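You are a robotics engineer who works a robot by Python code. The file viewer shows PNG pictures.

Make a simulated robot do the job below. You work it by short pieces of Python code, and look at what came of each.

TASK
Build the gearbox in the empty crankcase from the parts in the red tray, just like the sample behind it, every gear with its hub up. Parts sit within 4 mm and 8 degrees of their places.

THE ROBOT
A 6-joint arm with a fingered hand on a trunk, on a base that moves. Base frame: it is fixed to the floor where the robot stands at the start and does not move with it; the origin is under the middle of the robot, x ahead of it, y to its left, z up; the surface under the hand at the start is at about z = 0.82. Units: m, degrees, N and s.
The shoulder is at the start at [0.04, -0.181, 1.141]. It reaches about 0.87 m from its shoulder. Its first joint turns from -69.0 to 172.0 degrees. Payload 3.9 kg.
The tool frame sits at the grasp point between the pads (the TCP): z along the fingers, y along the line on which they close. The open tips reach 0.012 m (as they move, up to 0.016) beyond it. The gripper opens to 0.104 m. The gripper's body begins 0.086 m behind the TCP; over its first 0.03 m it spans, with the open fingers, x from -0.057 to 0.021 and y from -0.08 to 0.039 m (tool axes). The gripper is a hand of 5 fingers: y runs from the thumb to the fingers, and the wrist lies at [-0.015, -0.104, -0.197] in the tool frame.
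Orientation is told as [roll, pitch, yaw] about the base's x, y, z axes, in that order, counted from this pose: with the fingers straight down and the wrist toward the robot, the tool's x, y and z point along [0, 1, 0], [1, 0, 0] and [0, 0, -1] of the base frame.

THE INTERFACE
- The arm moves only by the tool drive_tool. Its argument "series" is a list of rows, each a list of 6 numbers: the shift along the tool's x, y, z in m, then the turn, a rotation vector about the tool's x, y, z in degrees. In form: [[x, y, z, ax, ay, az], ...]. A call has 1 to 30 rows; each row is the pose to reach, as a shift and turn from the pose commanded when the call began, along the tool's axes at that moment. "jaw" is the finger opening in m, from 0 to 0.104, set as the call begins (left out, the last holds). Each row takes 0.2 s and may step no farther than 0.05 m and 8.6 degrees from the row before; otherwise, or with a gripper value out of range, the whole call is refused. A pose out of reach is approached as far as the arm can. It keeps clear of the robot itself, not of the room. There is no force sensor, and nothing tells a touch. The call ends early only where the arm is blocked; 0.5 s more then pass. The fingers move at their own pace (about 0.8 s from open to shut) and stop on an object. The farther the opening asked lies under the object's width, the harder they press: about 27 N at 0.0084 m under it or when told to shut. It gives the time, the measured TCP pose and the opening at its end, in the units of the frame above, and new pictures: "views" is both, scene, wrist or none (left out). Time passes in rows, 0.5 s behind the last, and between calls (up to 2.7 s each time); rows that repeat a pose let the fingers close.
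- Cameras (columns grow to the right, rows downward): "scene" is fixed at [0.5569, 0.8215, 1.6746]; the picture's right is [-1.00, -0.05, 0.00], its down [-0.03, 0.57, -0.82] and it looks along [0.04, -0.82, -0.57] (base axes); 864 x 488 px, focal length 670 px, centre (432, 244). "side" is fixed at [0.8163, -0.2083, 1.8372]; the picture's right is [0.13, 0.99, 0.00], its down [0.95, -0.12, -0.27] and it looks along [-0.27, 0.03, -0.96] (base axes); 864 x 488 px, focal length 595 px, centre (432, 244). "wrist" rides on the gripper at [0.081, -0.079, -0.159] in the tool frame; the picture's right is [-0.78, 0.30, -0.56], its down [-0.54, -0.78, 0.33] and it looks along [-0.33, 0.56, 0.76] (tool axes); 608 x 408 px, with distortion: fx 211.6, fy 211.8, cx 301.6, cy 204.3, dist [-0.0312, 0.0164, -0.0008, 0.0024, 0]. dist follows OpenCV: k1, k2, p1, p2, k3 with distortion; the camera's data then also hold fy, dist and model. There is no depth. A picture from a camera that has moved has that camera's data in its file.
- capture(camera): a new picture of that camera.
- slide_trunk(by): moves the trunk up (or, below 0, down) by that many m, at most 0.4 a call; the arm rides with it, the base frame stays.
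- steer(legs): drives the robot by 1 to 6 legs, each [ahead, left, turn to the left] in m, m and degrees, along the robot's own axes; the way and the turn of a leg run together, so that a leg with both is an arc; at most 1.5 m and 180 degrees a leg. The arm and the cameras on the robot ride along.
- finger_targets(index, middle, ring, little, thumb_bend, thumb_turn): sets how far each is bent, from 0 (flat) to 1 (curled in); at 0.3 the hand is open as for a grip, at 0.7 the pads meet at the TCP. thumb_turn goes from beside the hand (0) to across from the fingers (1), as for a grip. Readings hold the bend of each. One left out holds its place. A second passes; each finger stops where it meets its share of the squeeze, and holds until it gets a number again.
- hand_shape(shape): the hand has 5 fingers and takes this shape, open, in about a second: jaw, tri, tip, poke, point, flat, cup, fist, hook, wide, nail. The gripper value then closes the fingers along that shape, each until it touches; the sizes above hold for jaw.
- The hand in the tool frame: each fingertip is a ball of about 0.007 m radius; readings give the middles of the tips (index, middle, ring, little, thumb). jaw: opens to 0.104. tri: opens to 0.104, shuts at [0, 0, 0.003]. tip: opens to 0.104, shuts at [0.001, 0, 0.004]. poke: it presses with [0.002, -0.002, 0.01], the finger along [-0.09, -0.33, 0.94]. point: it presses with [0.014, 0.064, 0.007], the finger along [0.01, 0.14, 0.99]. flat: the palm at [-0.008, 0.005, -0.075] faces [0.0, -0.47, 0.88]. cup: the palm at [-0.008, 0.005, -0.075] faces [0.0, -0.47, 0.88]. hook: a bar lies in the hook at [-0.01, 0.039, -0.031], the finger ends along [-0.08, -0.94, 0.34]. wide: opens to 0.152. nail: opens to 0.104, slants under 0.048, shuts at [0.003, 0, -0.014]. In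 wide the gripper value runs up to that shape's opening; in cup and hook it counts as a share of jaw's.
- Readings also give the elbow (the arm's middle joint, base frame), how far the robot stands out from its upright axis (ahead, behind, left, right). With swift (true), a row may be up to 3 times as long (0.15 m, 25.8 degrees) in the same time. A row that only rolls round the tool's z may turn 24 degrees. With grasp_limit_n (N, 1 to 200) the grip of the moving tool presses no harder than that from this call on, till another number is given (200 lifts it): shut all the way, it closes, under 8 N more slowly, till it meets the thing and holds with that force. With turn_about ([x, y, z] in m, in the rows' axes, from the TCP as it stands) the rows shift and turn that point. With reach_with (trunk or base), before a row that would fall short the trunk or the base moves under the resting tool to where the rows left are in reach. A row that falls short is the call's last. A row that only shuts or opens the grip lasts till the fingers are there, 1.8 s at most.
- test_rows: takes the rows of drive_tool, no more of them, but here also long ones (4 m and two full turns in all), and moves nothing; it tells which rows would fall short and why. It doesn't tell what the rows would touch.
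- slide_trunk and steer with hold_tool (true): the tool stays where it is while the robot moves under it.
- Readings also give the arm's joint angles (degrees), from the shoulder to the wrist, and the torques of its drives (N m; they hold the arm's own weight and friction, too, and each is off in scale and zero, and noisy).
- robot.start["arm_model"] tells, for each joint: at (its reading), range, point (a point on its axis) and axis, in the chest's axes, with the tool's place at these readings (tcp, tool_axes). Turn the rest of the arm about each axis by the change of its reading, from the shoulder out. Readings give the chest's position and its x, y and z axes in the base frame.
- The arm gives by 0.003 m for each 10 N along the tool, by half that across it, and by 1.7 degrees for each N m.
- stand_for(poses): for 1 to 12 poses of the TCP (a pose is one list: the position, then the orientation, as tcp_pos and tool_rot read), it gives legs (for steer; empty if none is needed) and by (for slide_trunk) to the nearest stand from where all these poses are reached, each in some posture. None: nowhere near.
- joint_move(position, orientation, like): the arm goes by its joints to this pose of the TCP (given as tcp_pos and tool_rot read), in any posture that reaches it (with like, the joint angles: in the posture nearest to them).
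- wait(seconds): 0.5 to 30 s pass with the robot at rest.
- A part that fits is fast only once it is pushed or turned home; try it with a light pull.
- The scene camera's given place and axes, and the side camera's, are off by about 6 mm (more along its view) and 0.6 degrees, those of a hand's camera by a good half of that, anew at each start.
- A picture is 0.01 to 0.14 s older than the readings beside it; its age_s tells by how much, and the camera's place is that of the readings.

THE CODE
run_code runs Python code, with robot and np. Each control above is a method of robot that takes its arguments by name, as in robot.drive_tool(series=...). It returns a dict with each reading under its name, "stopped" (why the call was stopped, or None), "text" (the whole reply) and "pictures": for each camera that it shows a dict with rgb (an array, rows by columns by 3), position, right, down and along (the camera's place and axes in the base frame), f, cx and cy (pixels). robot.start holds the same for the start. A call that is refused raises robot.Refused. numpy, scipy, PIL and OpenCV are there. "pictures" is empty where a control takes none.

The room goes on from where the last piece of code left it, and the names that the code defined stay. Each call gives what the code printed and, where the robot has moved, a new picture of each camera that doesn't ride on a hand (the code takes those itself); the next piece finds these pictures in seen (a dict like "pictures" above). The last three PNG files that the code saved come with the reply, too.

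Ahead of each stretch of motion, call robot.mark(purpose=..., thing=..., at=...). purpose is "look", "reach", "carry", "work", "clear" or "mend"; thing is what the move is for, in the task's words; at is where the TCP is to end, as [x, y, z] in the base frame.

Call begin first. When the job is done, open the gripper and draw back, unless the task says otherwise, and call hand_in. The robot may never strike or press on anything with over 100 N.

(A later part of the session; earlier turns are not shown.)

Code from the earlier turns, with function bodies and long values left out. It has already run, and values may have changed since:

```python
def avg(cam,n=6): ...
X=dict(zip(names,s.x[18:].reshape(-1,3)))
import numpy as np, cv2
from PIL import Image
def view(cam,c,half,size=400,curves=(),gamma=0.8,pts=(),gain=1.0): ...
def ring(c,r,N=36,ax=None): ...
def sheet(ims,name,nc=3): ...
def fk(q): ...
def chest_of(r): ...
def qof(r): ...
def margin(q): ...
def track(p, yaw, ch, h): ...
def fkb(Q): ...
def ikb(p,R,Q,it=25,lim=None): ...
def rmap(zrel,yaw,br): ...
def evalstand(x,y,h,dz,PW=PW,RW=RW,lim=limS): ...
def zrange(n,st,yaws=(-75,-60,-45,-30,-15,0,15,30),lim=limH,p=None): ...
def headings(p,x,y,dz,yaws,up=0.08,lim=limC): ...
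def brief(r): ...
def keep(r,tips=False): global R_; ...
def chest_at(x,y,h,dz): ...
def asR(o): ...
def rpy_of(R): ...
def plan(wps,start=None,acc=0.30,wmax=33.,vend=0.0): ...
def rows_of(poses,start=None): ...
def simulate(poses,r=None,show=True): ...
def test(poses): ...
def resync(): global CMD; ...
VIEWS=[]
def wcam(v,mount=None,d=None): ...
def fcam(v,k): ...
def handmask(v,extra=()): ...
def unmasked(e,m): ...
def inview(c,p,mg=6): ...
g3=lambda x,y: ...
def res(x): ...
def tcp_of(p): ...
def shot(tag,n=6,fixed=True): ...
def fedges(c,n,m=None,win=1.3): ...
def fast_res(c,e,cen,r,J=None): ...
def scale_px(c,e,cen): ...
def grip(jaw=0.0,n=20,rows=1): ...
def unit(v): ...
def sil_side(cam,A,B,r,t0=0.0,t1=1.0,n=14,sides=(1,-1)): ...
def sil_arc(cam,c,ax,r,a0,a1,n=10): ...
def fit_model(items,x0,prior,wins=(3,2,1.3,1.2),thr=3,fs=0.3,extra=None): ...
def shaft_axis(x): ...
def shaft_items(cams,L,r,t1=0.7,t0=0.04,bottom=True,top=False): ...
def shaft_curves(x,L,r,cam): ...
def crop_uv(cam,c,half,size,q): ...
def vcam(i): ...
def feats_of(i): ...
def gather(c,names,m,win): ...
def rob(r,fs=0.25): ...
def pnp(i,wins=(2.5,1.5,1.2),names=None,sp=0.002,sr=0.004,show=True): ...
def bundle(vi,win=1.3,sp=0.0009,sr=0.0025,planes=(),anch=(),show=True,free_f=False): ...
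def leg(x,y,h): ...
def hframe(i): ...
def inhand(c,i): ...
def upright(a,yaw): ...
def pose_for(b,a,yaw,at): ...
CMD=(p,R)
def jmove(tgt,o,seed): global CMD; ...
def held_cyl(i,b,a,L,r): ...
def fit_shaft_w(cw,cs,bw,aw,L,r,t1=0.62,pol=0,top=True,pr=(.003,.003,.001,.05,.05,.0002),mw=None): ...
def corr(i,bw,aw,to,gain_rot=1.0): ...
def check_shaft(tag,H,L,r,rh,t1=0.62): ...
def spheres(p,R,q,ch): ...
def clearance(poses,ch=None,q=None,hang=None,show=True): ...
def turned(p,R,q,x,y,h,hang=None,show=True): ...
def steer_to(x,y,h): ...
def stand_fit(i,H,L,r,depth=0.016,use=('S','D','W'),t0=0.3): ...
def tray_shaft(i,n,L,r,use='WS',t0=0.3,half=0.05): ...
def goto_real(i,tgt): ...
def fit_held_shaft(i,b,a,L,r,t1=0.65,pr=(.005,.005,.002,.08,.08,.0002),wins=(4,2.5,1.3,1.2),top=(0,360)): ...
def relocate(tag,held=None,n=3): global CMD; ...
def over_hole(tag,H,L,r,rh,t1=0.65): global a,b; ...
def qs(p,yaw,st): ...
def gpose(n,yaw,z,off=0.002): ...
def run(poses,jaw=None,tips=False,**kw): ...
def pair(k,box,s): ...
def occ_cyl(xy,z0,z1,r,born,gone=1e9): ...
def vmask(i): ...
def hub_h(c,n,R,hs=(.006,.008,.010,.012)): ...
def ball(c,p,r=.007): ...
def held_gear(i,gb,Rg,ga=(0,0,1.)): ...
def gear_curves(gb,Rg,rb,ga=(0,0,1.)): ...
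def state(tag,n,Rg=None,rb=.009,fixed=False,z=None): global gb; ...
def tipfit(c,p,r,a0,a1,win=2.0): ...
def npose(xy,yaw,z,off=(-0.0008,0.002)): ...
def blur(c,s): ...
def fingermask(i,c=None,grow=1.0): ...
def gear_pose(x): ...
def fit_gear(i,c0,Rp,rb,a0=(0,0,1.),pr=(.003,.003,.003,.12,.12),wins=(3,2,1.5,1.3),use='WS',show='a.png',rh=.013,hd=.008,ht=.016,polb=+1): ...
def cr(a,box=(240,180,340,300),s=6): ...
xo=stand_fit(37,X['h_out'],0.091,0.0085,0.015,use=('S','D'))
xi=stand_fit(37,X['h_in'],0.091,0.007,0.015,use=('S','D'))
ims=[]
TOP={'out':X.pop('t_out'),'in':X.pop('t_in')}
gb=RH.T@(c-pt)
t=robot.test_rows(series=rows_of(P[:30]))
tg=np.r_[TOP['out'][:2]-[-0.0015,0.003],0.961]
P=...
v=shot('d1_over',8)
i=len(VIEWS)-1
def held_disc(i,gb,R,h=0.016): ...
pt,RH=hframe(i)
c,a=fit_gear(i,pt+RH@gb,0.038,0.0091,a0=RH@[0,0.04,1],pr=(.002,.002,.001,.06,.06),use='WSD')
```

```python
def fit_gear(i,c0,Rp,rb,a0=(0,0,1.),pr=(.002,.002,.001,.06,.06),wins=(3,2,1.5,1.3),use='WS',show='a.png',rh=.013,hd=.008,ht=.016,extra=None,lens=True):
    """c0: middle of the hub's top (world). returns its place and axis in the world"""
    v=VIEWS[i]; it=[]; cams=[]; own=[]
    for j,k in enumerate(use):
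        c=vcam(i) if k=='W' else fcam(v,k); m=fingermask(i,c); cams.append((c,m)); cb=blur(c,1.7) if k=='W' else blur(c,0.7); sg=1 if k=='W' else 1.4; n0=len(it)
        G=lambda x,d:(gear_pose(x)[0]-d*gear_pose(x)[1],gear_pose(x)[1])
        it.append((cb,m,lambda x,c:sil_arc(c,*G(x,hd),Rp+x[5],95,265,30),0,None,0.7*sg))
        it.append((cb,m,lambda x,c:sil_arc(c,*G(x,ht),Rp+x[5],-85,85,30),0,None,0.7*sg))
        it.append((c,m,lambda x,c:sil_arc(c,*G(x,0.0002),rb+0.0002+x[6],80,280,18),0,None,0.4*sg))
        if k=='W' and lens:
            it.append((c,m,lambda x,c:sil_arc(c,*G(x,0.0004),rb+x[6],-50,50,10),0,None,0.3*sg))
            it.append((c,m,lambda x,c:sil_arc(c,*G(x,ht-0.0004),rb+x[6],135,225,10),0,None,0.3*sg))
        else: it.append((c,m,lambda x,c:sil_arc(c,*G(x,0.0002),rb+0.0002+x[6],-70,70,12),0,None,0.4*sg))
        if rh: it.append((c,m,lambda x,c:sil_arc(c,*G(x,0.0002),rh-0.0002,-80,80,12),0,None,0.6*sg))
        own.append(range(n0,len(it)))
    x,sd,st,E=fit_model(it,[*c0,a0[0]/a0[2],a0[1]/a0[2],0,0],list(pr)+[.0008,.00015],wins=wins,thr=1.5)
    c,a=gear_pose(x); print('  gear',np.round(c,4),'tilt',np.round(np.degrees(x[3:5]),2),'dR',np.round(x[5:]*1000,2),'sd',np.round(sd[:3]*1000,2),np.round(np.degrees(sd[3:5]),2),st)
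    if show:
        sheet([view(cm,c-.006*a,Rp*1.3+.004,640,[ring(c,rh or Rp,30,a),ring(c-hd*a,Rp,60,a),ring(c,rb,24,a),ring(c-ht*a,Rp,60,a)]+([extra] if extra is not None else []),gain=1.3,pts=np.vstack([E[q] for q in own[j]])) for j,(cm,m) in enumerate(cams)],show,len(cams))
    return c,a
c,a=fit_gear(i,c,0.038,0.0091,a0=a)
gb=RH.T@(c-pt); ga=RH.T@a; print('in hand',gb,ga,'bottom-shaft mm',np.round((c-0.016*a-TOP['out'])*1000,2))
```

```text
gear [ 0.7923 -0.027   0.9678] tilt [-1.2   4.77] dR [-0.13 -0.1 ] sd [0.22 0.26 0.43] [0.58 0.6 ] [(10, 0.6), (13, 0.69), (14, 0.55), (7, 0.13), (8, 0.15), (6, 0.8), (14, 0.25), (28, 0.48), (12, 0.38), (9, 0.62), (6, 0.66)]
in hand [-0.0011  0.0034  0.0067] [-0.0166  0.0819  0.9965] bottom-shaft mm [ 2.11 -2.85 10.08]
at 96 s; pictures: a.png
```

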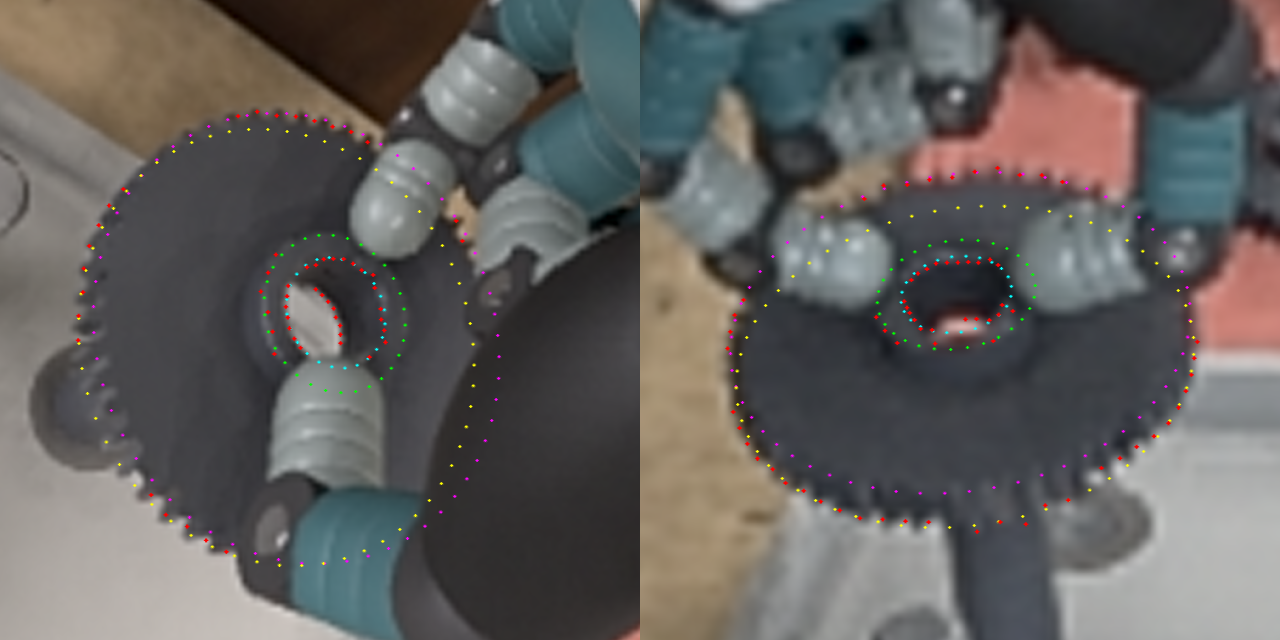

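```python
pc,Rc=corr(i,c-0.016*a,a,TOP['out']+[0,0,0.0025],0.9)
print(pc,rpy_of(Rc))
P=plan([(pc+[0,0,0.005],Rc,0.03,0.003),(pc,Rc,0.02)]); run(P)
def look_gear(tag,Rp,rb,top,use='WS',**kw):
    global gb,ga
    v=shot(tag,8); i=len(VIEWS)-1; v['held']=held_disc(i,gb,Rp+0.004); pnp(i,show=False); pt,RH=hframe(i)
    c,a=fit_gear(i,pt+RH@gb,Rp,rb,a0=RH@ga,use=use,**kw); ht=kw.get('ht',0.016)
    gb=RH.T@(c-pt); ga=RH.T@a
    print('  real',np.round(pt,4),'-cmd mm',np.round((pt-CMD[0])*1000,1),'in hand',np.round(gb*1000,1),np.round(np.degrees(ga[:2]),1),'bottom-top mm',np.round((c-ht*a-top)*1000,2),'torq',R_['joint torques'])
    return i,c,a
i,c,a=look_gear('d1_near',0.038,0.0091,TOP['out'])
```

```text
[ 0.7901 -0.0263  0.9532] [4.278  1.0759 0.0402]
t 97.1 tcp [0.7906, -0.0255, 0.9545] [4.2, 1.3, 0.0] w 0.0159 stop None q [40.0, 22.3, 63.6, 4.0, -71.0, 29.7] base [0.0205, -0.0328, 37.9] chest z 1.3073
  off cmd mm [0.5 0.8 1.3] deg [-0.08  0.22 -0.04]
  view 39 d1_near settled [ 0.7915 -0.0267  0.9528] [ 4.24  1.3  -0.08] off cmd mm [ 1.5 -0.4 -0.4]
  gear [ 0.7893 -0.023   0.9613] tilt [3.15 0.27] dR [-0.03 -0.14] sd [0.2  0.2  0.39] [0.57 0.59] [(9, 0.7), (17, 0.69), (15, 0.28), (5, 0.11), (9, 0.31), (5, 0.23), (14, 0.56), (27, 0.44), (12, 0.24), (11, 0.31), (4, 0.41)]
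  real [ 0.7907 -0.0263  0.9531] -cmd mm [ 0.6 -0.  -0.1] in hand [-1.6  3.9  7.9] [1.8 4.5] bottom-top mm [-2.07  2.41  3.61] torq [20.07, 6.77, -0.47, 8.6, -1.34, 1.09, 0.11]
at 97 s; pictures: scene, side, a.png
```

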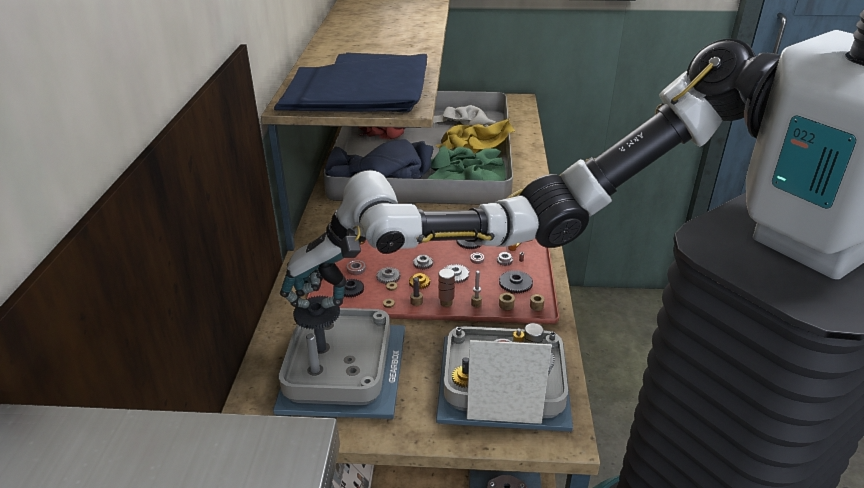

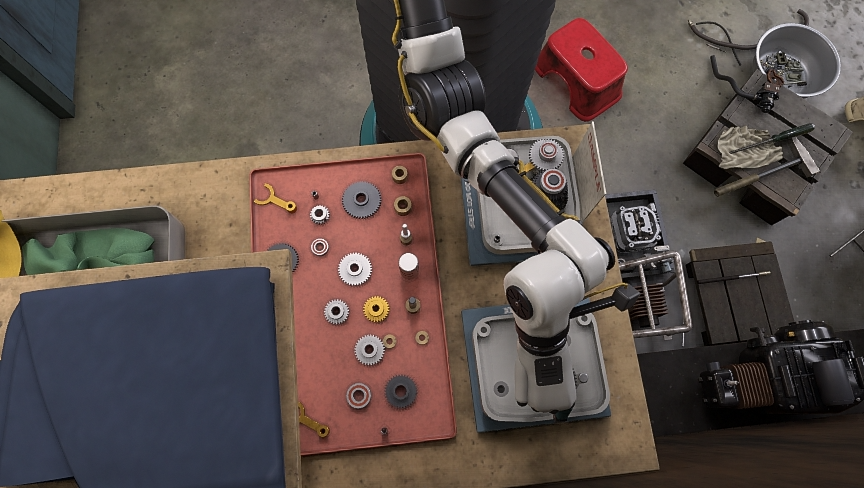

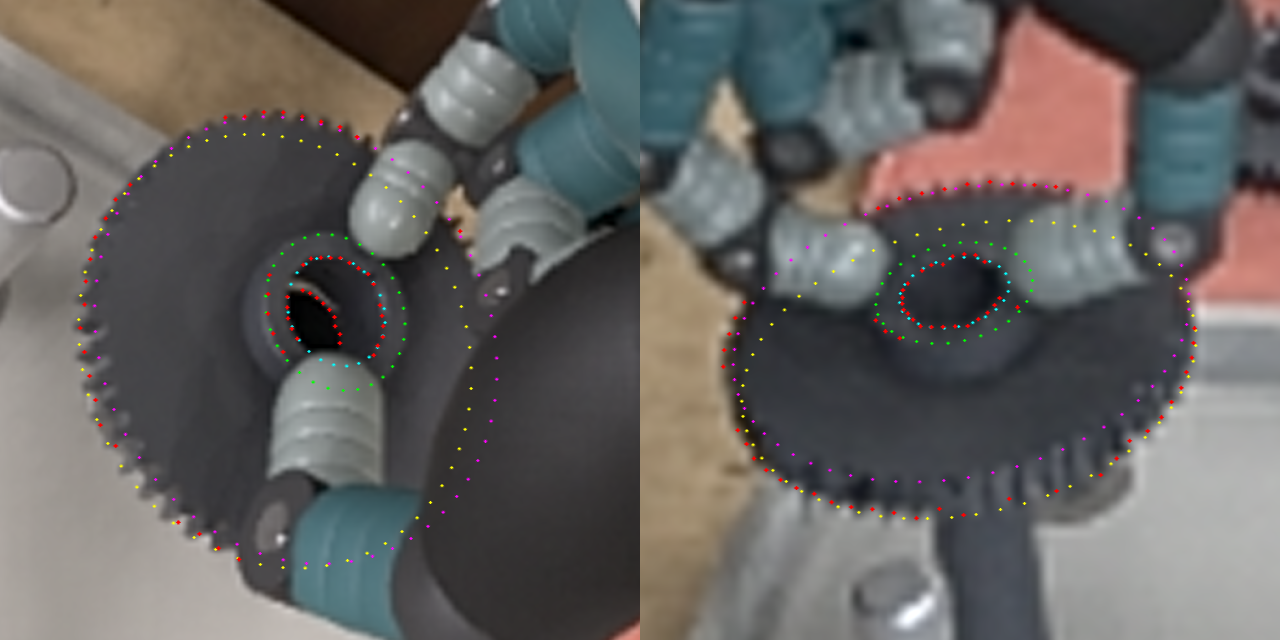

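```python
def gear_items(i,k,Rp,rb,rh=.013,hd=.008,ht=.016,lens=True,outer=True):
    """items for fit_model; x = hub top and axis in the hand frame"""
    v=VIEWS[i]; c=vcam(i) if k=='W' else fcam(v,k); m=fingermask(i,c); c=inhand(c,i); cb=blur(c,1.7) if k=='W' else blur(c,0.7); sg=1 if k=='W' else 1.4; it=[]
    G=lambda x,d:(gear_pose(x)[0]-d*gear_pose(x)[1],gear_pose(x)[1]); j=5 if k=='W' else 7
    if outer:
        it.append((cb,m,lambda x,c:sil_arc(c,*G(x,hd),Rp+x[j],95,265,30),0,None,0.7*sg))
        it.append((cb,m,lambda x,c:sil_arc(c,*G(x,ht),Rp+x[j],-85,85,30),0,None,0.7*sg))
    it.append((c,m,lambda x,c:sil_arc(c,*G(x,0.0002),rb+0.0002+x[6],80,280,18),0,None,0.4*sg))
    if k=='W' and lens:
        it.append((c,m,lambda x,c:sil_arc(c,*G(x,0.0004),rb+x[6],-50,50,10),0,None,0.3*sg))
        it.append((c,m,lambda x,c:sil_arc(c,*G(x,ht-0.0004),rb+x[6],135,225,10),0,None,0.3*sg))
    elif k=='W': it.append((c,m,lambda x,c:sil_arc(c,*G(x,0.0002),rb+0.0002+x[6],-70,70,12),0,None,0.4*sg))
    if rh: it.append((c,m,lambda x,c:sil_arc(c,*G(x,0.0002),rh-0.0002,-80,80,12),0,None,0.6*sg))
    return it
def fit_inhand(lst,gb0,ga0,Rp,rb,pr=(.002,.002,.001,.06,.06),wins=(3,2,1.5,1.3),show='a.png',rh=.013,hd=.008,ht=.016,size=480):
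    it=[];own=[]
    for i,k,lens in lst:
        n0=len(it); it+=gear_items(i,k,Rp,rb,rh,hd,ht,lens); own.append(range(n0,len(it)))
    x,sd,st,E=fit_model(it,[*gb0,ga0[0]/ga0[2],ga0[1]/ga0[2],0,0,0],list(pr)+[.0008,.00015,.0008],wins=wins,thr=1.5)
    c,a=gear_pose(x); print('  in hand mm',np.round(c*1000,2),'tilt',np.round(np.degrees(x[3:5]),2),'dR',np.round(x[5:]*1000,2),'sd',np.round(sd[:3]*1000,2),np.round(np.degrees(sd[3:5]),2))
    if show:
        sheet([view(it[o[-1]][0],c-.006*a,Rp*1.3+.004,size,[ring(c,rh or Rp,30,a),ring(c-hd*a,Rp,60,a),ring(c,rb,24,a),ring(c-ht*a,Rp,60,a)],gain=1.3,pts=np.vstack([E[q] for q in o])) for o in own],show,min(3,len(own)))
    return c,a
g0=np.array([-0.0011,0.0034,0.0067]); a0=unit([-0.0166,0.0819,1])
for lst in ([(37,'W',1),(37,'S',0)],[(38,'W',1),(38,'S',0)],[(39,'W',0),(39,'S',0)],[(37,'W',1),(38,'W',1),(39,'W',0),(37,'S',0),(38,'S',0),(39,'S',0)]):
    gb,ga=fit_inhand(lst,g0,a0,0.038,0.0091)
pt,RH=hframe(39); print('bottom-top',np.round((pt+RH@(gb-0.016*ga)-TOP['out'])*1000,2),np.degrees(RH@ga)[:2])
A,B=VIEWS[38]['W'],VIEWS[39]['W']
Image.fromarray(np.clip(np.hstack([cr(A),cr(B),np.clip(128+5*(cr(B)-cr(A)),0,255)]),0,255).astype(np.uint8)).save('b.png')
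```

```text
in hand mm [-1.23  3.35  7.03] tilt [-0.7  3.9] dR [0.13 0.02 0.11] sd [0.35 0.33 0.64] [0.57 0.64]
  in hand mm [-0.98  3.18  6.29] tilt [-1.11  4.66] dR [-0.1  -0.07  0.05] sd [0.27 0.29 0.5 ] [0.58 0.66]
  in hand mm [-1.37  3.86  7.67] tilt [0.31 3.45] dR [-0.23 -0.12  0.23] sd [0.26 0.27 0.48] [0.69 0.87]
  in hand mm [-1.19  3.49  7.08] tilt [-0.63  4.04] dR [-0.2  -0.02  0.17] sd [0.18 0.19 0.35] [0.36 0.41]
bottom-top [-1.04  2.19  2.7 ] [ 0.7066 -0.252 ]
at 97 s; pictures: a.png, b.png
```

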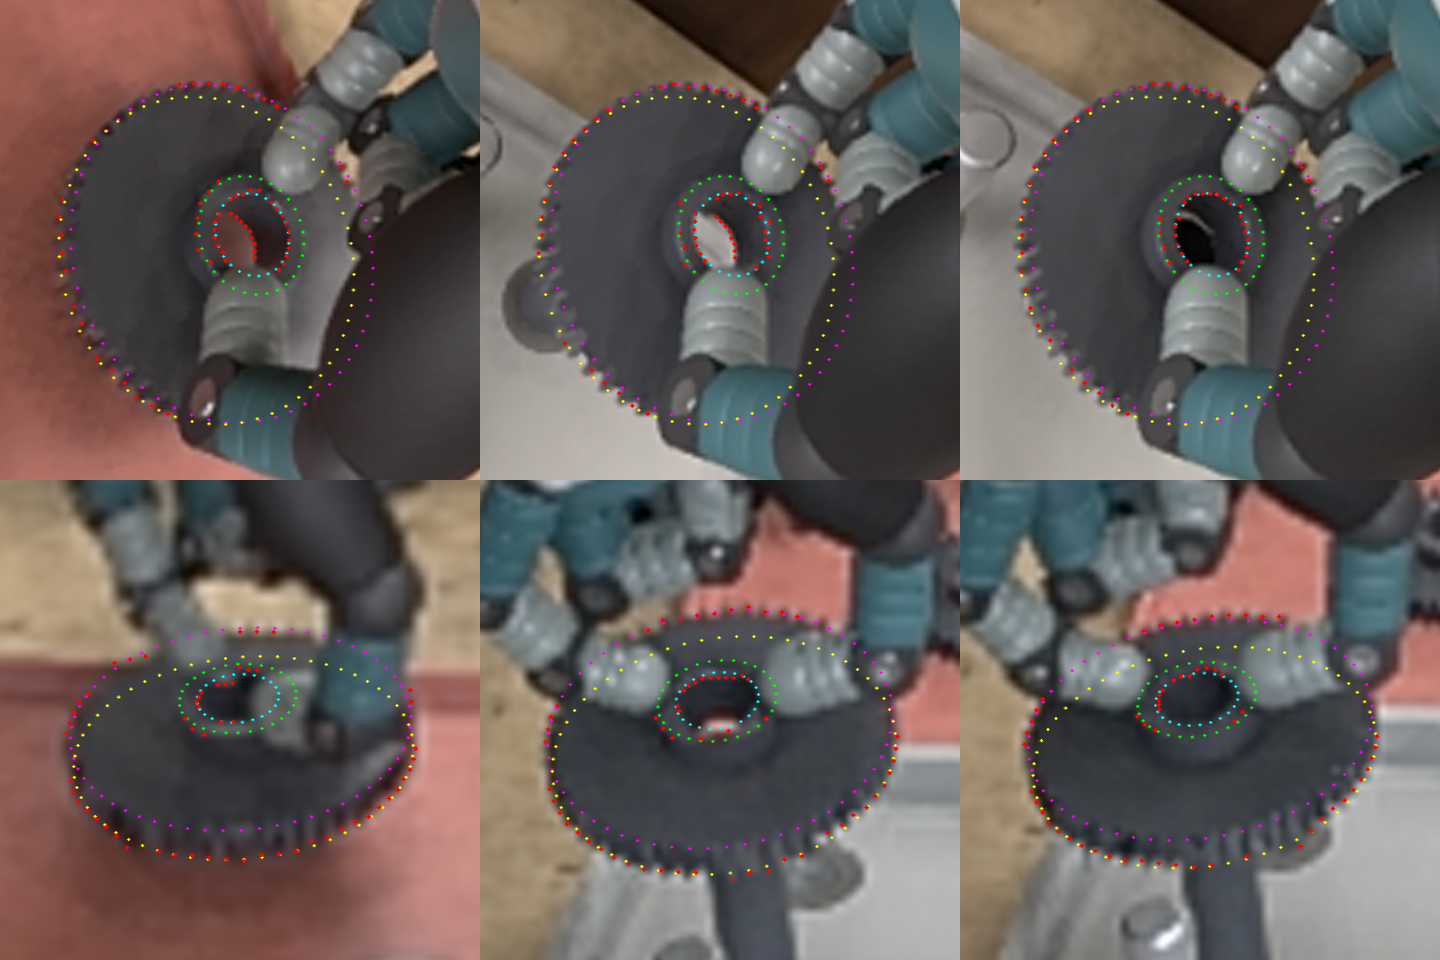

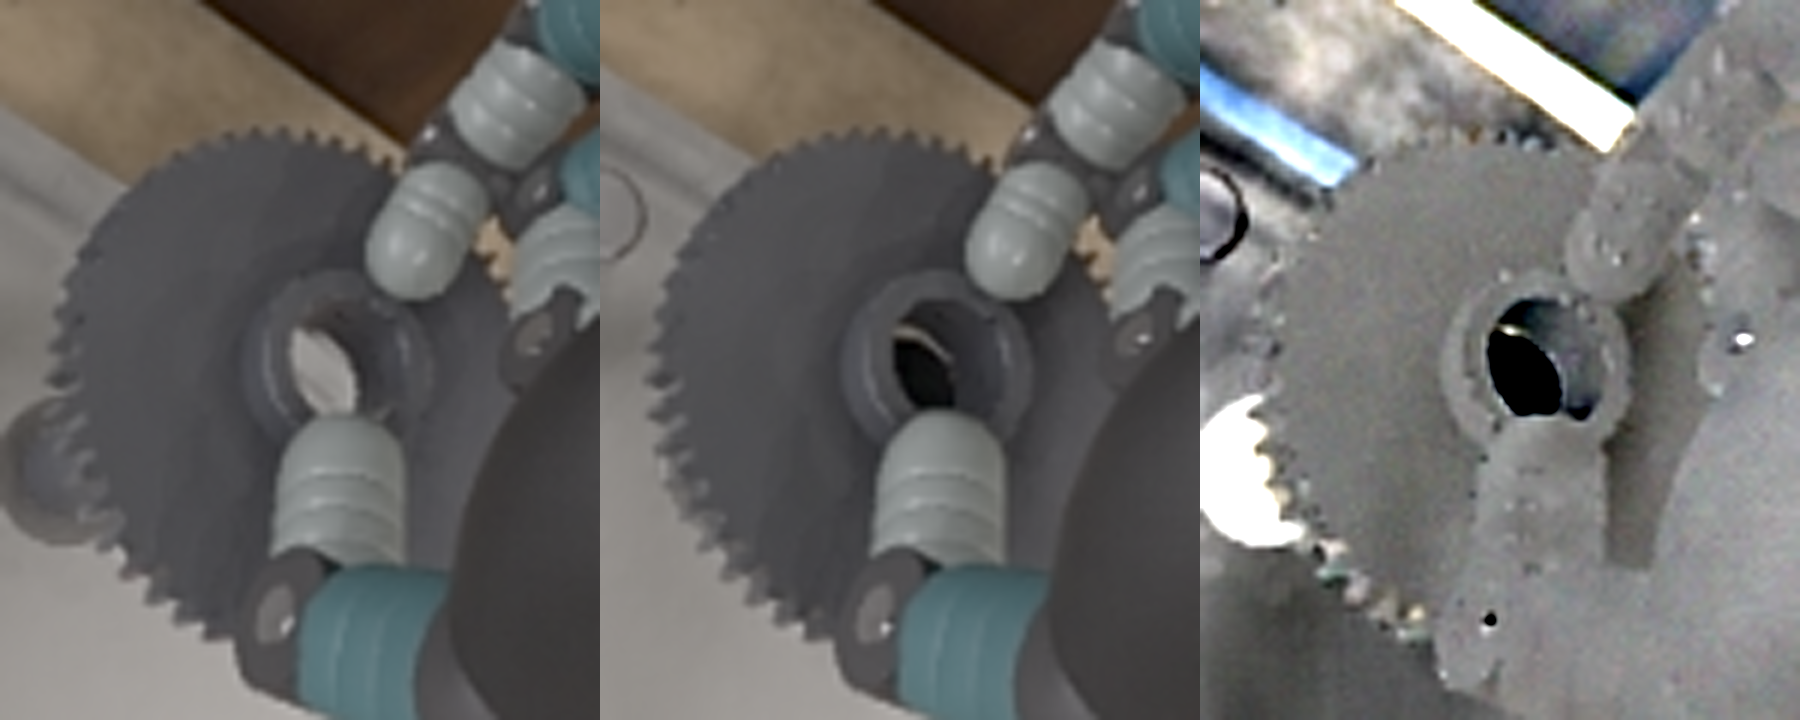

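```python
c=vcam(39); pt,RH=hframe(39); cb=pt+RH@(gb-0.016*ga); a=RH@ga
ims=[view(c,cb+0.008*a,0.016,640,cv,gamma=0.5,gain=1.3) for cv in ([],[ring(TOP['out']-[0,0,0.0012],0.0085,40),ring(cb,0.0091,40,a),ring(cb+0.016*a,0.0091,40,a)])]
ims.append(view(c,TOP['in'],0.016,640,[ring(TOP['in']-[0,0,0.001],0.007,30)],gamma=0.7))
sheet(ims,'a.png',3)
print(np.round(VIEWS[38]['d']*1000,2),np.round(VIEWS[39]['d']*1000,2)); pnp(39)
```

```text
[ 0.49 -0.72 -0.45  0.01 -1.83 -1.36] [-0.88  0.38  0.31  0.81  0.6   0.88]
  pnp 39 mm [-0.88  0.38  0.32] deg [0.05 0.03 0.05] sd [0.14 0.08 0.22] {'h_in': (23, 0.12), 'h_rod': (32, 0.08), 'h_drum': (32, 0.11), 'h_dA': (32, 0.18), 'h_dB': (32, 0.17), 'd4': (32, 0.16), 'ringA': (32, 0.1), 'ringB': (32, 0.12), 'bL': (31, 0.15), 's3b': (25, 0.18)}
at 97 s; pictures: a.png
```

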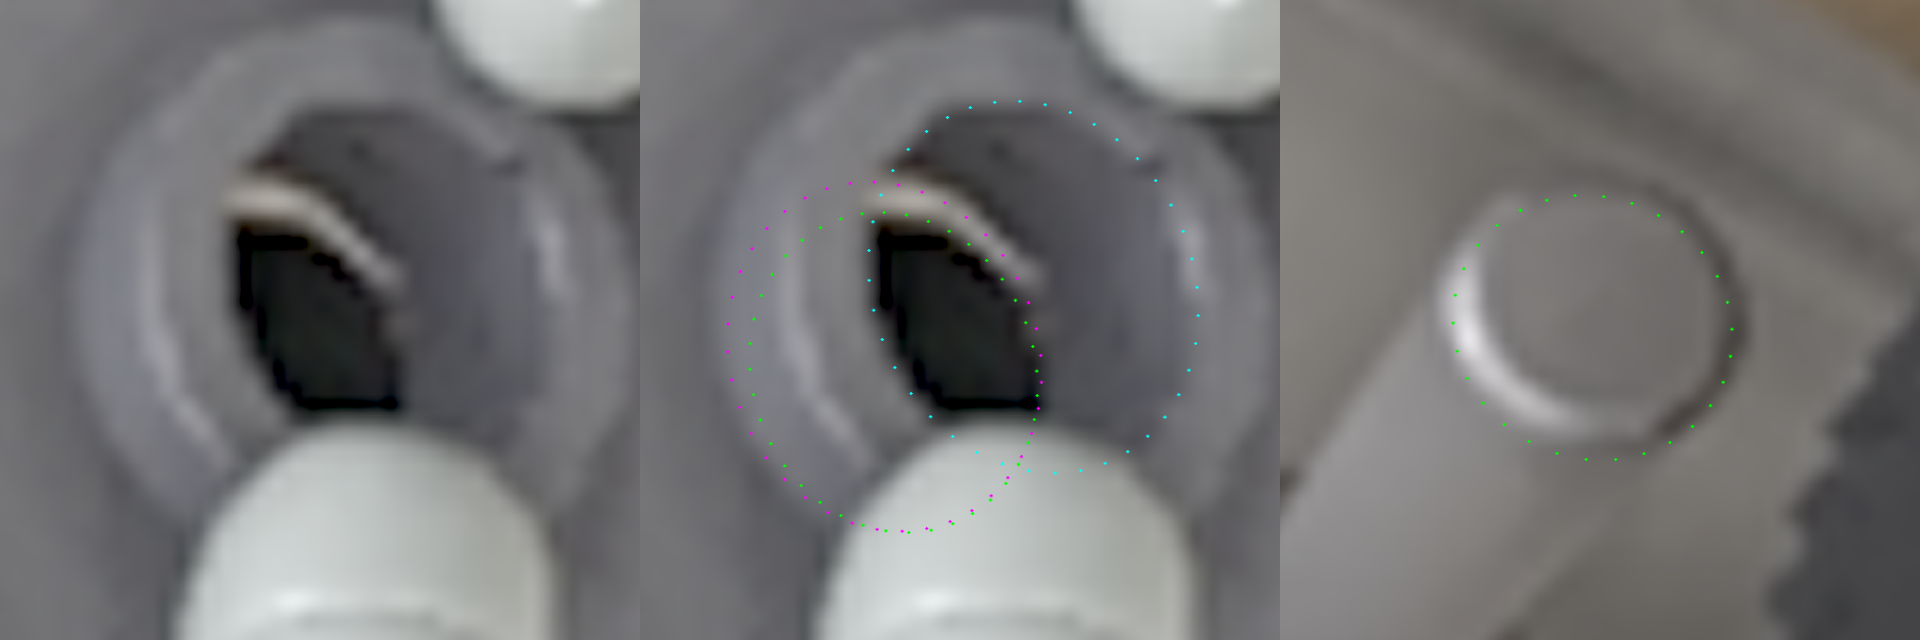

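```python
p,R=CMD; d=np.array([0.0009,-0.0021,0])
run([(p+d*0.9+[0,0,-0.0005],R),(p+d+[0,0,-0.002],R),(p+d+[0,0,-0.005],R),(p+d+[0,0,-0.008],R)],tips=True)
def peek(tag,R,top,ht=0.016,show=True):
    v=shot(tag,6); i=len(VIEWS)-1; v['held']=held_disc(i,gb,R+0.004); pnp(i,show=False); pt,RH=hframe(i)
    print('  real',np.round(pt,4),'-cmd mm',np.round((pt-CMD[0])*1000,1),'bottom-top mm',np.round((pt+RH@(gb-ht*ga)-top)*1000,2),'axis',np.round(np.degrees(RH@ga)[:2],1),'torq',R_['joint torques'])
    if show:
        A,B=VIEWS[i-1]['W'],v['W']
        Image.fromarray(np.clip(np.hstack([cr(A),cr(B),np.clip(128+5*(cr(B)-cr(A)),0,255)]),0,255).astype(np.uint8)).save('b.png')
    return i
i=peek('d1_enter',0.038,TOP['out'])
```

```text
t 98.4 tcp [0.7915, -0.0293, 0.9467] [4.2, 1.3, 0.0] w 0.0159 stop None q [39.5, 22.3, 62.7, 4.1, -69.7, 29.8] base [0.0205, -0.0328, 37.9] chest z 1.3074
bend [0.72, 1.0, 1.0, 1.0, 0.5, 1.0] tips [[0.0025, 0.0166, -0.0126], [-0.0088, -0.0025, -0.0579], [-0.0256, -0.0037, -0.0657], [-0.0367, -0.0064, -0.0703], [0.002, -0.019, -0.0131]]
  off cmd mm [ 0.5 -0.9  1.5] deg [-0.08  0.22 -0.04]
  view 40 d1_enter settled [ 0.7907 -0.0289  0.9443] [ 4.29  1.36 -0.08] off cmd mm [-0.3 -0.4 -0.9]
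  real [ 0.791  -0.0282  0.9449] -cmd mm [ 0.1  0.3 -0.4] bottom-top mm [-0.66  0.35 -5.54] axis [ 0.6 -0.2] torq [19.92, 7.28, -0.66, 8.58, -1.19, 1.09, 0.1]
at 98 s; pictures: scene, side, b.png
```

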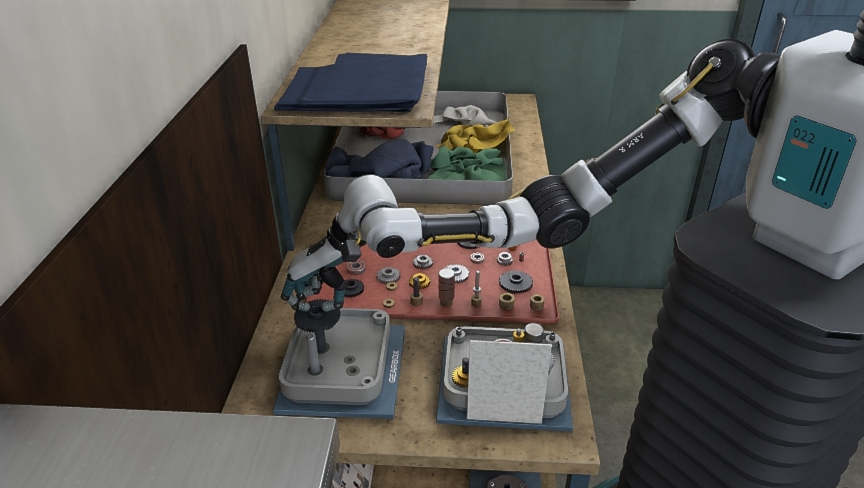

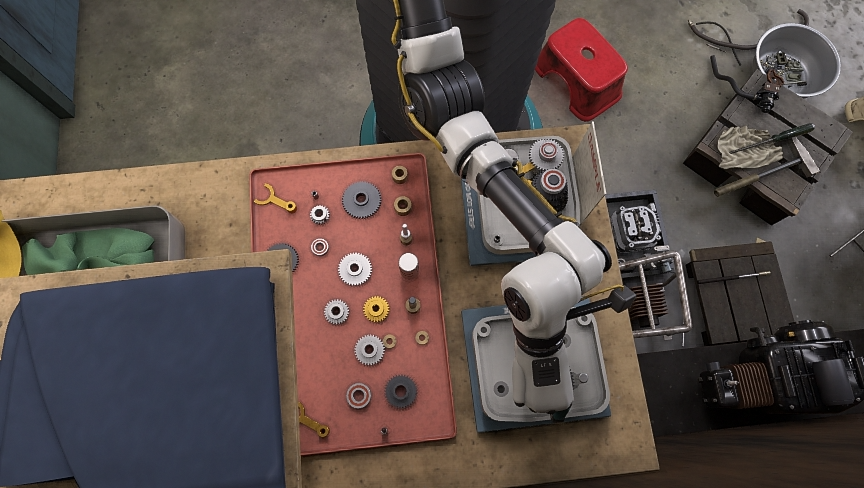

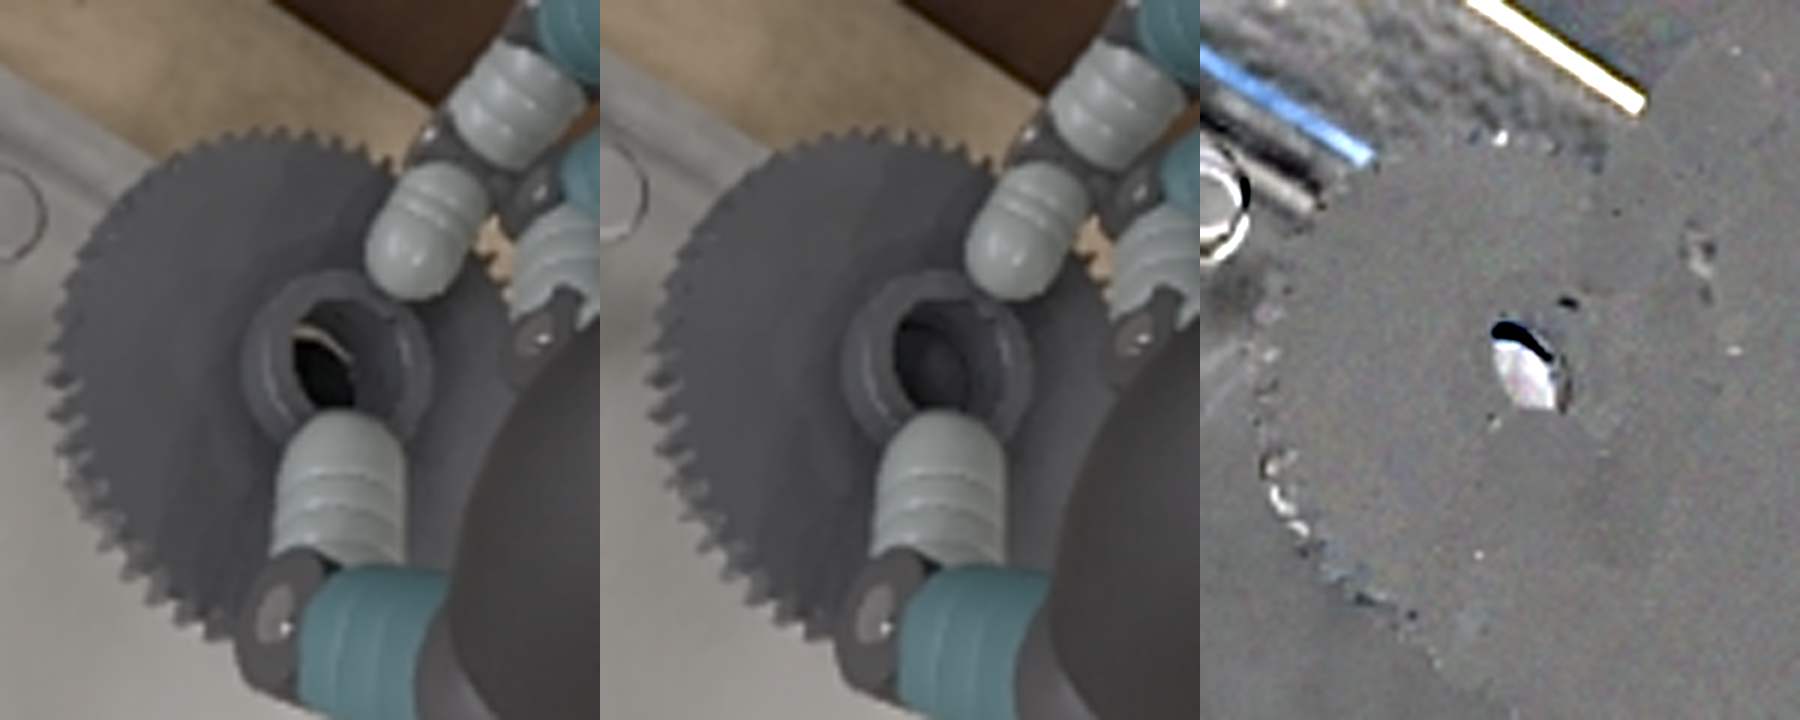

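```python
p,R=CMD
P=plan([(p+[0.0005,-0.0002,-0.012],R,0.03,0.004),(p+[0.0006,-0.0002,-0.032],R,0.04)]); run(P)
i=peek('d1_low',0.038,TOP['out'])
c=fcam(VIEWS[i],'S'); sheet([view(c,TOP['out']+[0,0,-0.01],0.07,600,[],gain=1.2)],'a.png',1)
```

```text
t 99.7 tcp [0.7927, -0.0275, 0.9145] [4.2, 1.3, 0.0] w 0.0159 stop None q [39.0, 21.4, 57.8, 3.3, -64.3, 30.1] base [0.0205, -0.0328, 37.9] chest z 1.3074
  off cmd mm [1.1 1.1 1.3] deg [-0.08  0.22 -0.04]
  view 41 d1_low settled [ 0.7914 -0.0286  0.9124] [ 4.21  1.34 -0.08] off cmd mm [-0.1  0.  -0.9]
  real [ 0.7918 -0.0279  0.9127] -cmd mm [ 0.2  0.8 -0.5] bottom-top mm [  0.08   0.63 -37.7 ] axis [ 0.7 -0.2] torq [20.0, 6.56, -0.66, 8.8, -1.31, 1.06, 0.13]
at 100 s; pictures: scene, side, b.png, a.png
```

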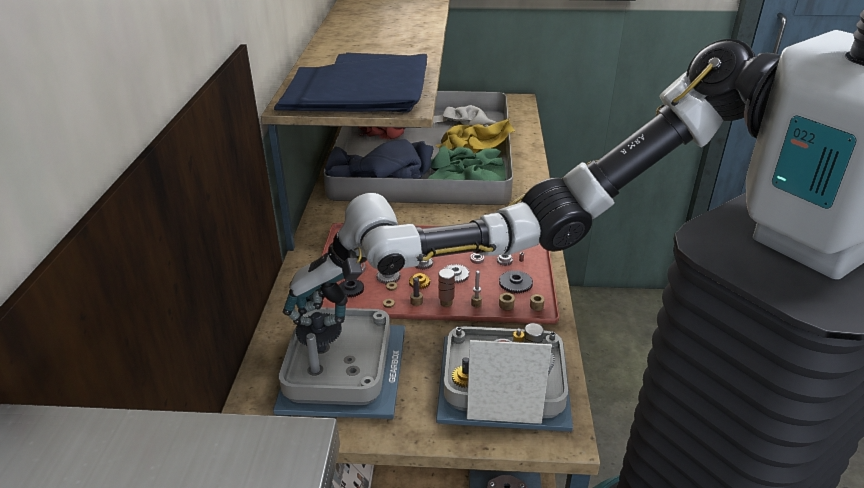

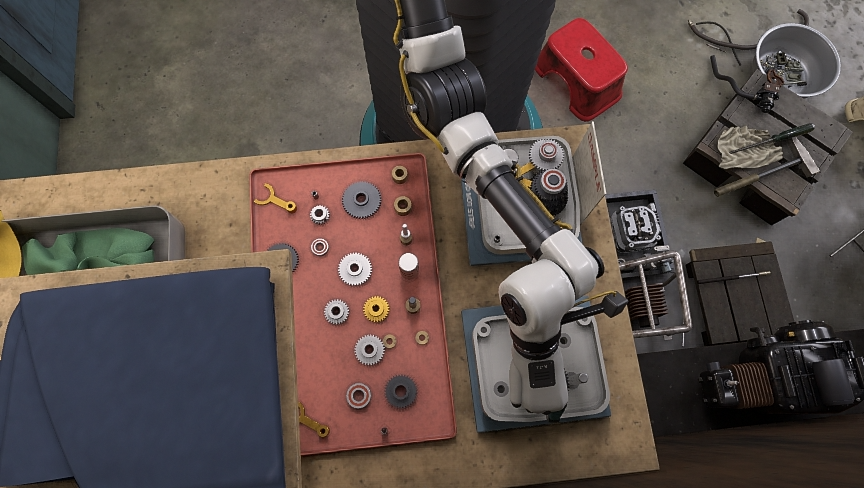

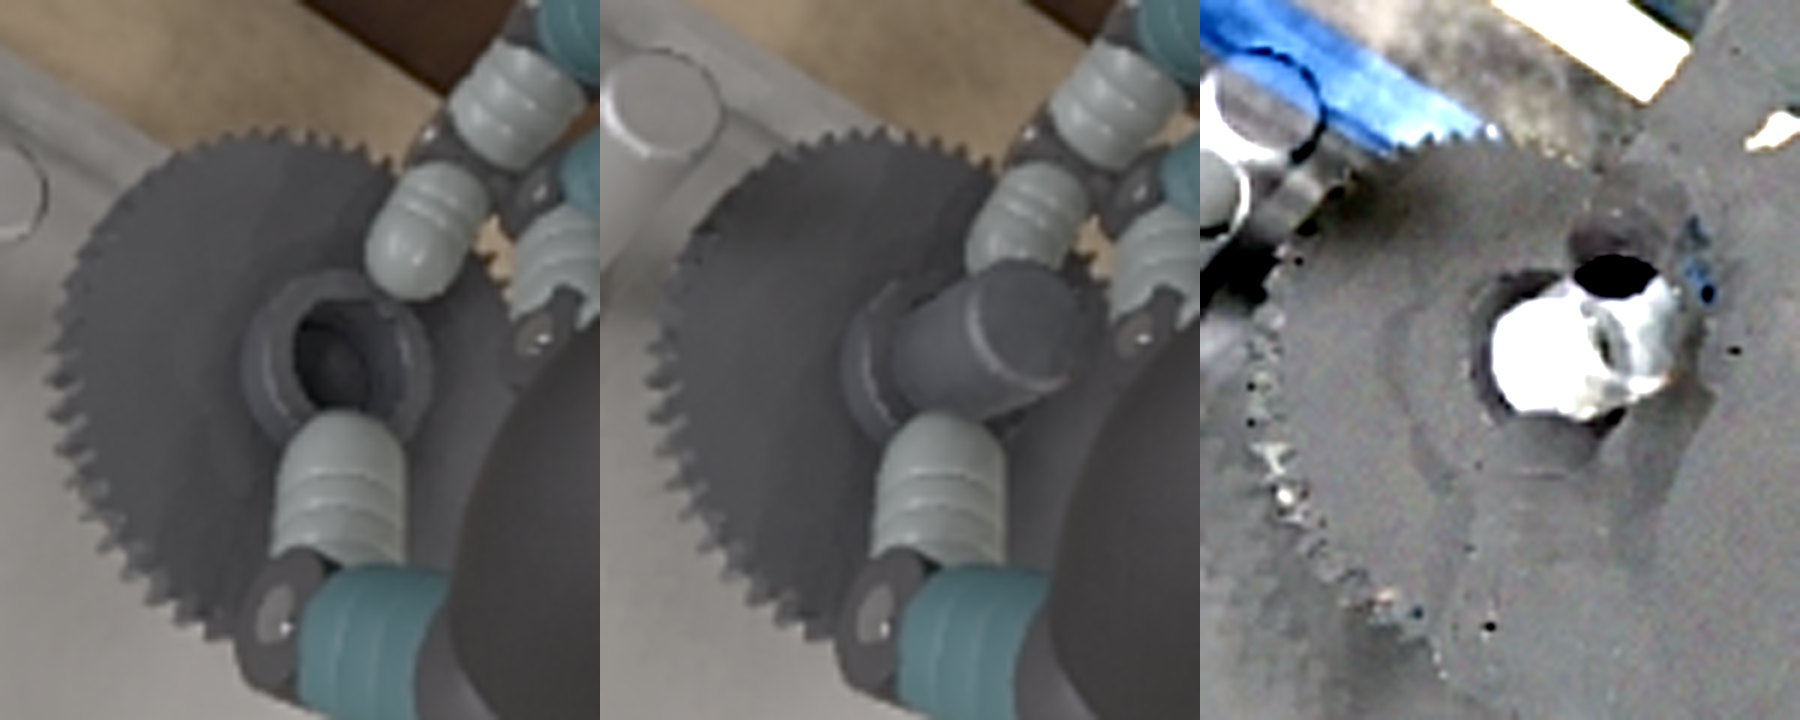

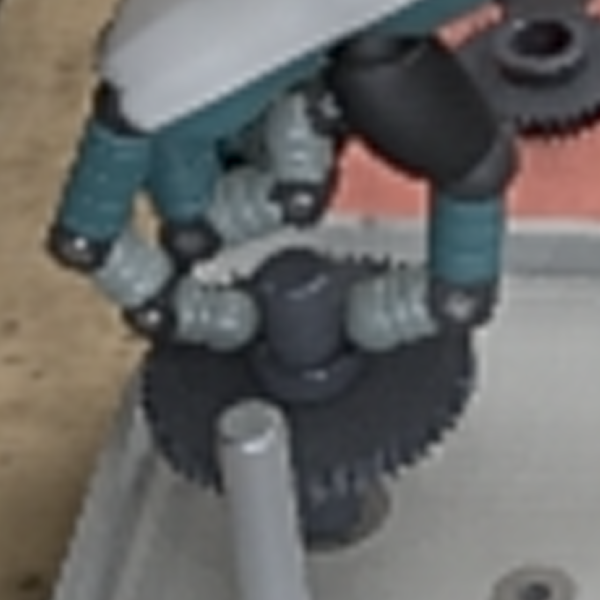

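```python
def qtab(p,hs,yaws,x=0.0205,y=-0.0328,dz=0.164):
    for h in hs:
        print(' h',h,[ (yaw,(lambda q:None if q is None else np.round(q).astype(int).tolist())(qs(np.array(p),yaw,(x,y,h,dz)))) for yaw in yaws])
for n in ['s1','d2','s2','d3']:
    print(n); qtab([*X[n][:2],0.824],(10,18,26,34,38),(-75,-60,-45,-30))
print('in'); qtab([0.791,0.028,0.96],(30,34,38,42),(0,15,30))
print('out'); qtab([0.791,-0.026,0.96],(26,30,34,38),(-15,0,15))
```

```text
s1
 h 10 [(-75, [1, 10, 96, -27, -92, 83]), (-60, [-4, 12, 101, -23, -84, 72]), (-45, [-9, 16, 105, -16, -76, 62]), (-30, [-13, 21, 108, -7, -69, 51])]
 h 18 [(-75, [-8, 20, 102, -17, -97, 94]), (-60, [-14, 23, 106, -14, -87, 85]), (-45, [-19, 28, 110, -10, -78, 77]), (-30, [-25, 34, 112, -4, -67, 70])]
 h 26 [(-75, [-20, 32, 109, -5, -99, 109]), (-60, [-27, 36, 112, -5, -88, 102]), (-45, [-34, 42, 114, -3, -76, 97]), (-30, [-43, 50, 115, -3, -62, 96])]
 h 34 [(-75, [-37, 48, 115, 10, -95, 132]), (-60, [-45, 53, 117, 6, -84, 127]), (-45, [-57, 63, 117, 2, -70, 130]), (-30, None)]
 h 38 [(-75, [-49, 60, 118, 19, -89, 148]), (-60, [-63, 72, 119, 14, -75, 152]), (-45, None), (-30, None)]
d2
 h 10 [(-75, [0, -4, 97, -41, -92, 81]), (-60, [-5, -3, 102, -37, -84, 69]), (-45, [-8, 0, 107, -30, -77, 56]), (-30, [-12, 4, 111, -21, -71, 44])]
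 h 18 [(-75, [-6, 4, 103, -33, -98, 89]), (-60, [-11, 6, 108, -30, -89, 78]), (-45, [-16, 9, 112, -25, -81, 67]), (-30, [-20, 14, 115, -17, -73, 58])]
 h 26 [(-75, [-14, 14, 109, -23, -103, 100]), (-60, [-19, 16, 113, -22, -93, 90]), (-45, [-25, 19, 116, -19, -84, 82]), (-30, [-31, 25, 119, -14, -73, 75])]
 h 34 [(-75, [-24, 24, 115, -11, -106, 115]), (-60, [-30, 26, 118, -13, -96, 106]), (-45, [-37, 31, 120, -12, -84, 99]), (-30, [-44, 38, 122, -12, -72, 96])]
 h 38 [(-75, [-30, 31, 118, -4, -106, 124]), (-60, [-37, 33, 120, -7, -96, 115]), (-45, [-44, 37, 122, -9, -84, 110]), (-30, [-52, 45, 123, -11, -71, 108])]
s2
 h 10 [(-75, [36, 7, 46, -31, -77, 87]), (-60, [30, 9, 56, -27, -72, 72]), (-45, [25, 11, 63, -20, -66, 57]), (-30, [22, 14, 69, -10, -61, 41])]
 h 18 [(-75, [27, 16, 57, -23, -83, 89]), (-60, [22, 18, 66, -19, -77, 76]), (-45, [17, 20, 72, -13, -70, 63]), (-30, [13, 24, 77, -4, -64, 49])]
 h 26 [(-75, [18, 25, 67, -13, -88, 93]), (-60, [11, 28, 74, -9, -81, 83]), (-45, [6, 31, 80, -4, -73, 72]), (-30, [1, 35, 83, 4, -64, 61])]
 h 34 [(-75, [5, 36, 76, 0, -91, 102]), (-60, [-2, 39, 82, 3, -82, 94]), (-45, [-9, 44, 87, 6, -72, 87]), (-30, [-16, 49, 89, 11, -61, 79])]
 h 38 [(-75, [-3, 42, 80, 8, -91, 109]), (-60, [-11, 46, 86, 10, -82, 102]), (-45, [-19, 51, 90, 12, -70, 96]), (-30, [-27, 57, 92, 14, -57, 91])]
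d3
 h 10 [(-75, [13, 19, 78, -17, -85, 82]), (-60, [7, 22, 83, -12, -77, 71]), (-45, [3, 26, 88, -5, -70, 60]), (-30, [-1, 31, 90, 5, -62, 47])]
 h 18 [(-75, [2, 30, 85, -7, -88, 92]), (-60, [-4, 34, 90, -3, -79, 83]), (-45, [-10, 39, 94, 3, -69, 75]), (-30, [-16, 44, 96, 9, -58, 65])]
 h 26 [(-75, [-13, 43, 93, 7, -88, 107]), (-60, [-21, 48, 97, 9, -77, 101]), (-45, [-30, 54, 99, 10, -64, 97]), (-30, [-38, 62, 99, 10, -49, 95])]
 h 34 [(-75, [-36, 62, 99, 24, -80, 131]), (-60, [-51, 73, 102, 22, -64, 135]), (-45, None), (-30, None)]
 h 38 [(-75, None), (-60, None), (-45, None), (-30, None)]
in
 h 30 [(0, [56, 5, 38, -14, -61, 30]), (15, [55, 8, 42, -2, -60, 11]), (30, [57, 10, 40, 11, -61, -9])]
 h 34 [(0, [52, 10, 46, -11, -65, 30]), (15, [51, 12, 49, 1, -64, 12]), (30, [52, 15, 49, 14, -64, -7])]
 h 38 [(0, [47, 15, 53, -8, -68, 31]), (15, [46, 17, 56, 4, -67, 14]), (30, [47, 20, 55, 17, -67, -4])]
 h 42 [(0, [43, 20, 59, -5, -71, 33]), (15, [41, 23, 62, 8, -69, 17]), (30, [42, 26, 61, 21, -68, -1])]
out
 h 26 [(-15, [58, 4, 33, -23, -62, 44]), (0, [55, 6, 41, -11, -61, 25]), (15, [55, 8, 43, 2, -61, 5])]
 h 30 [(-15, [53, 8, 42, -20, -67, 43]), (0, [51, 10, 48, -8, -65, 25]), (15, [50, 13, 51, 4, -64, 7])]
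 h 34 [(-15, [49, 12, 49, -16, -70, 43]), (0, [46, 15, 55, -5, -68, 27]), (15, [46, 18, 57, 8, -67, 9])]
 h 38 [(-15, [45, 17, 55, -13, -73, 44]), (0, [42, 21, 61, -1, -71, 29]), (15, [41, 24, 63, 11, -69, 12])]
at 100 s; pictures: none, as the robot has not moved
```

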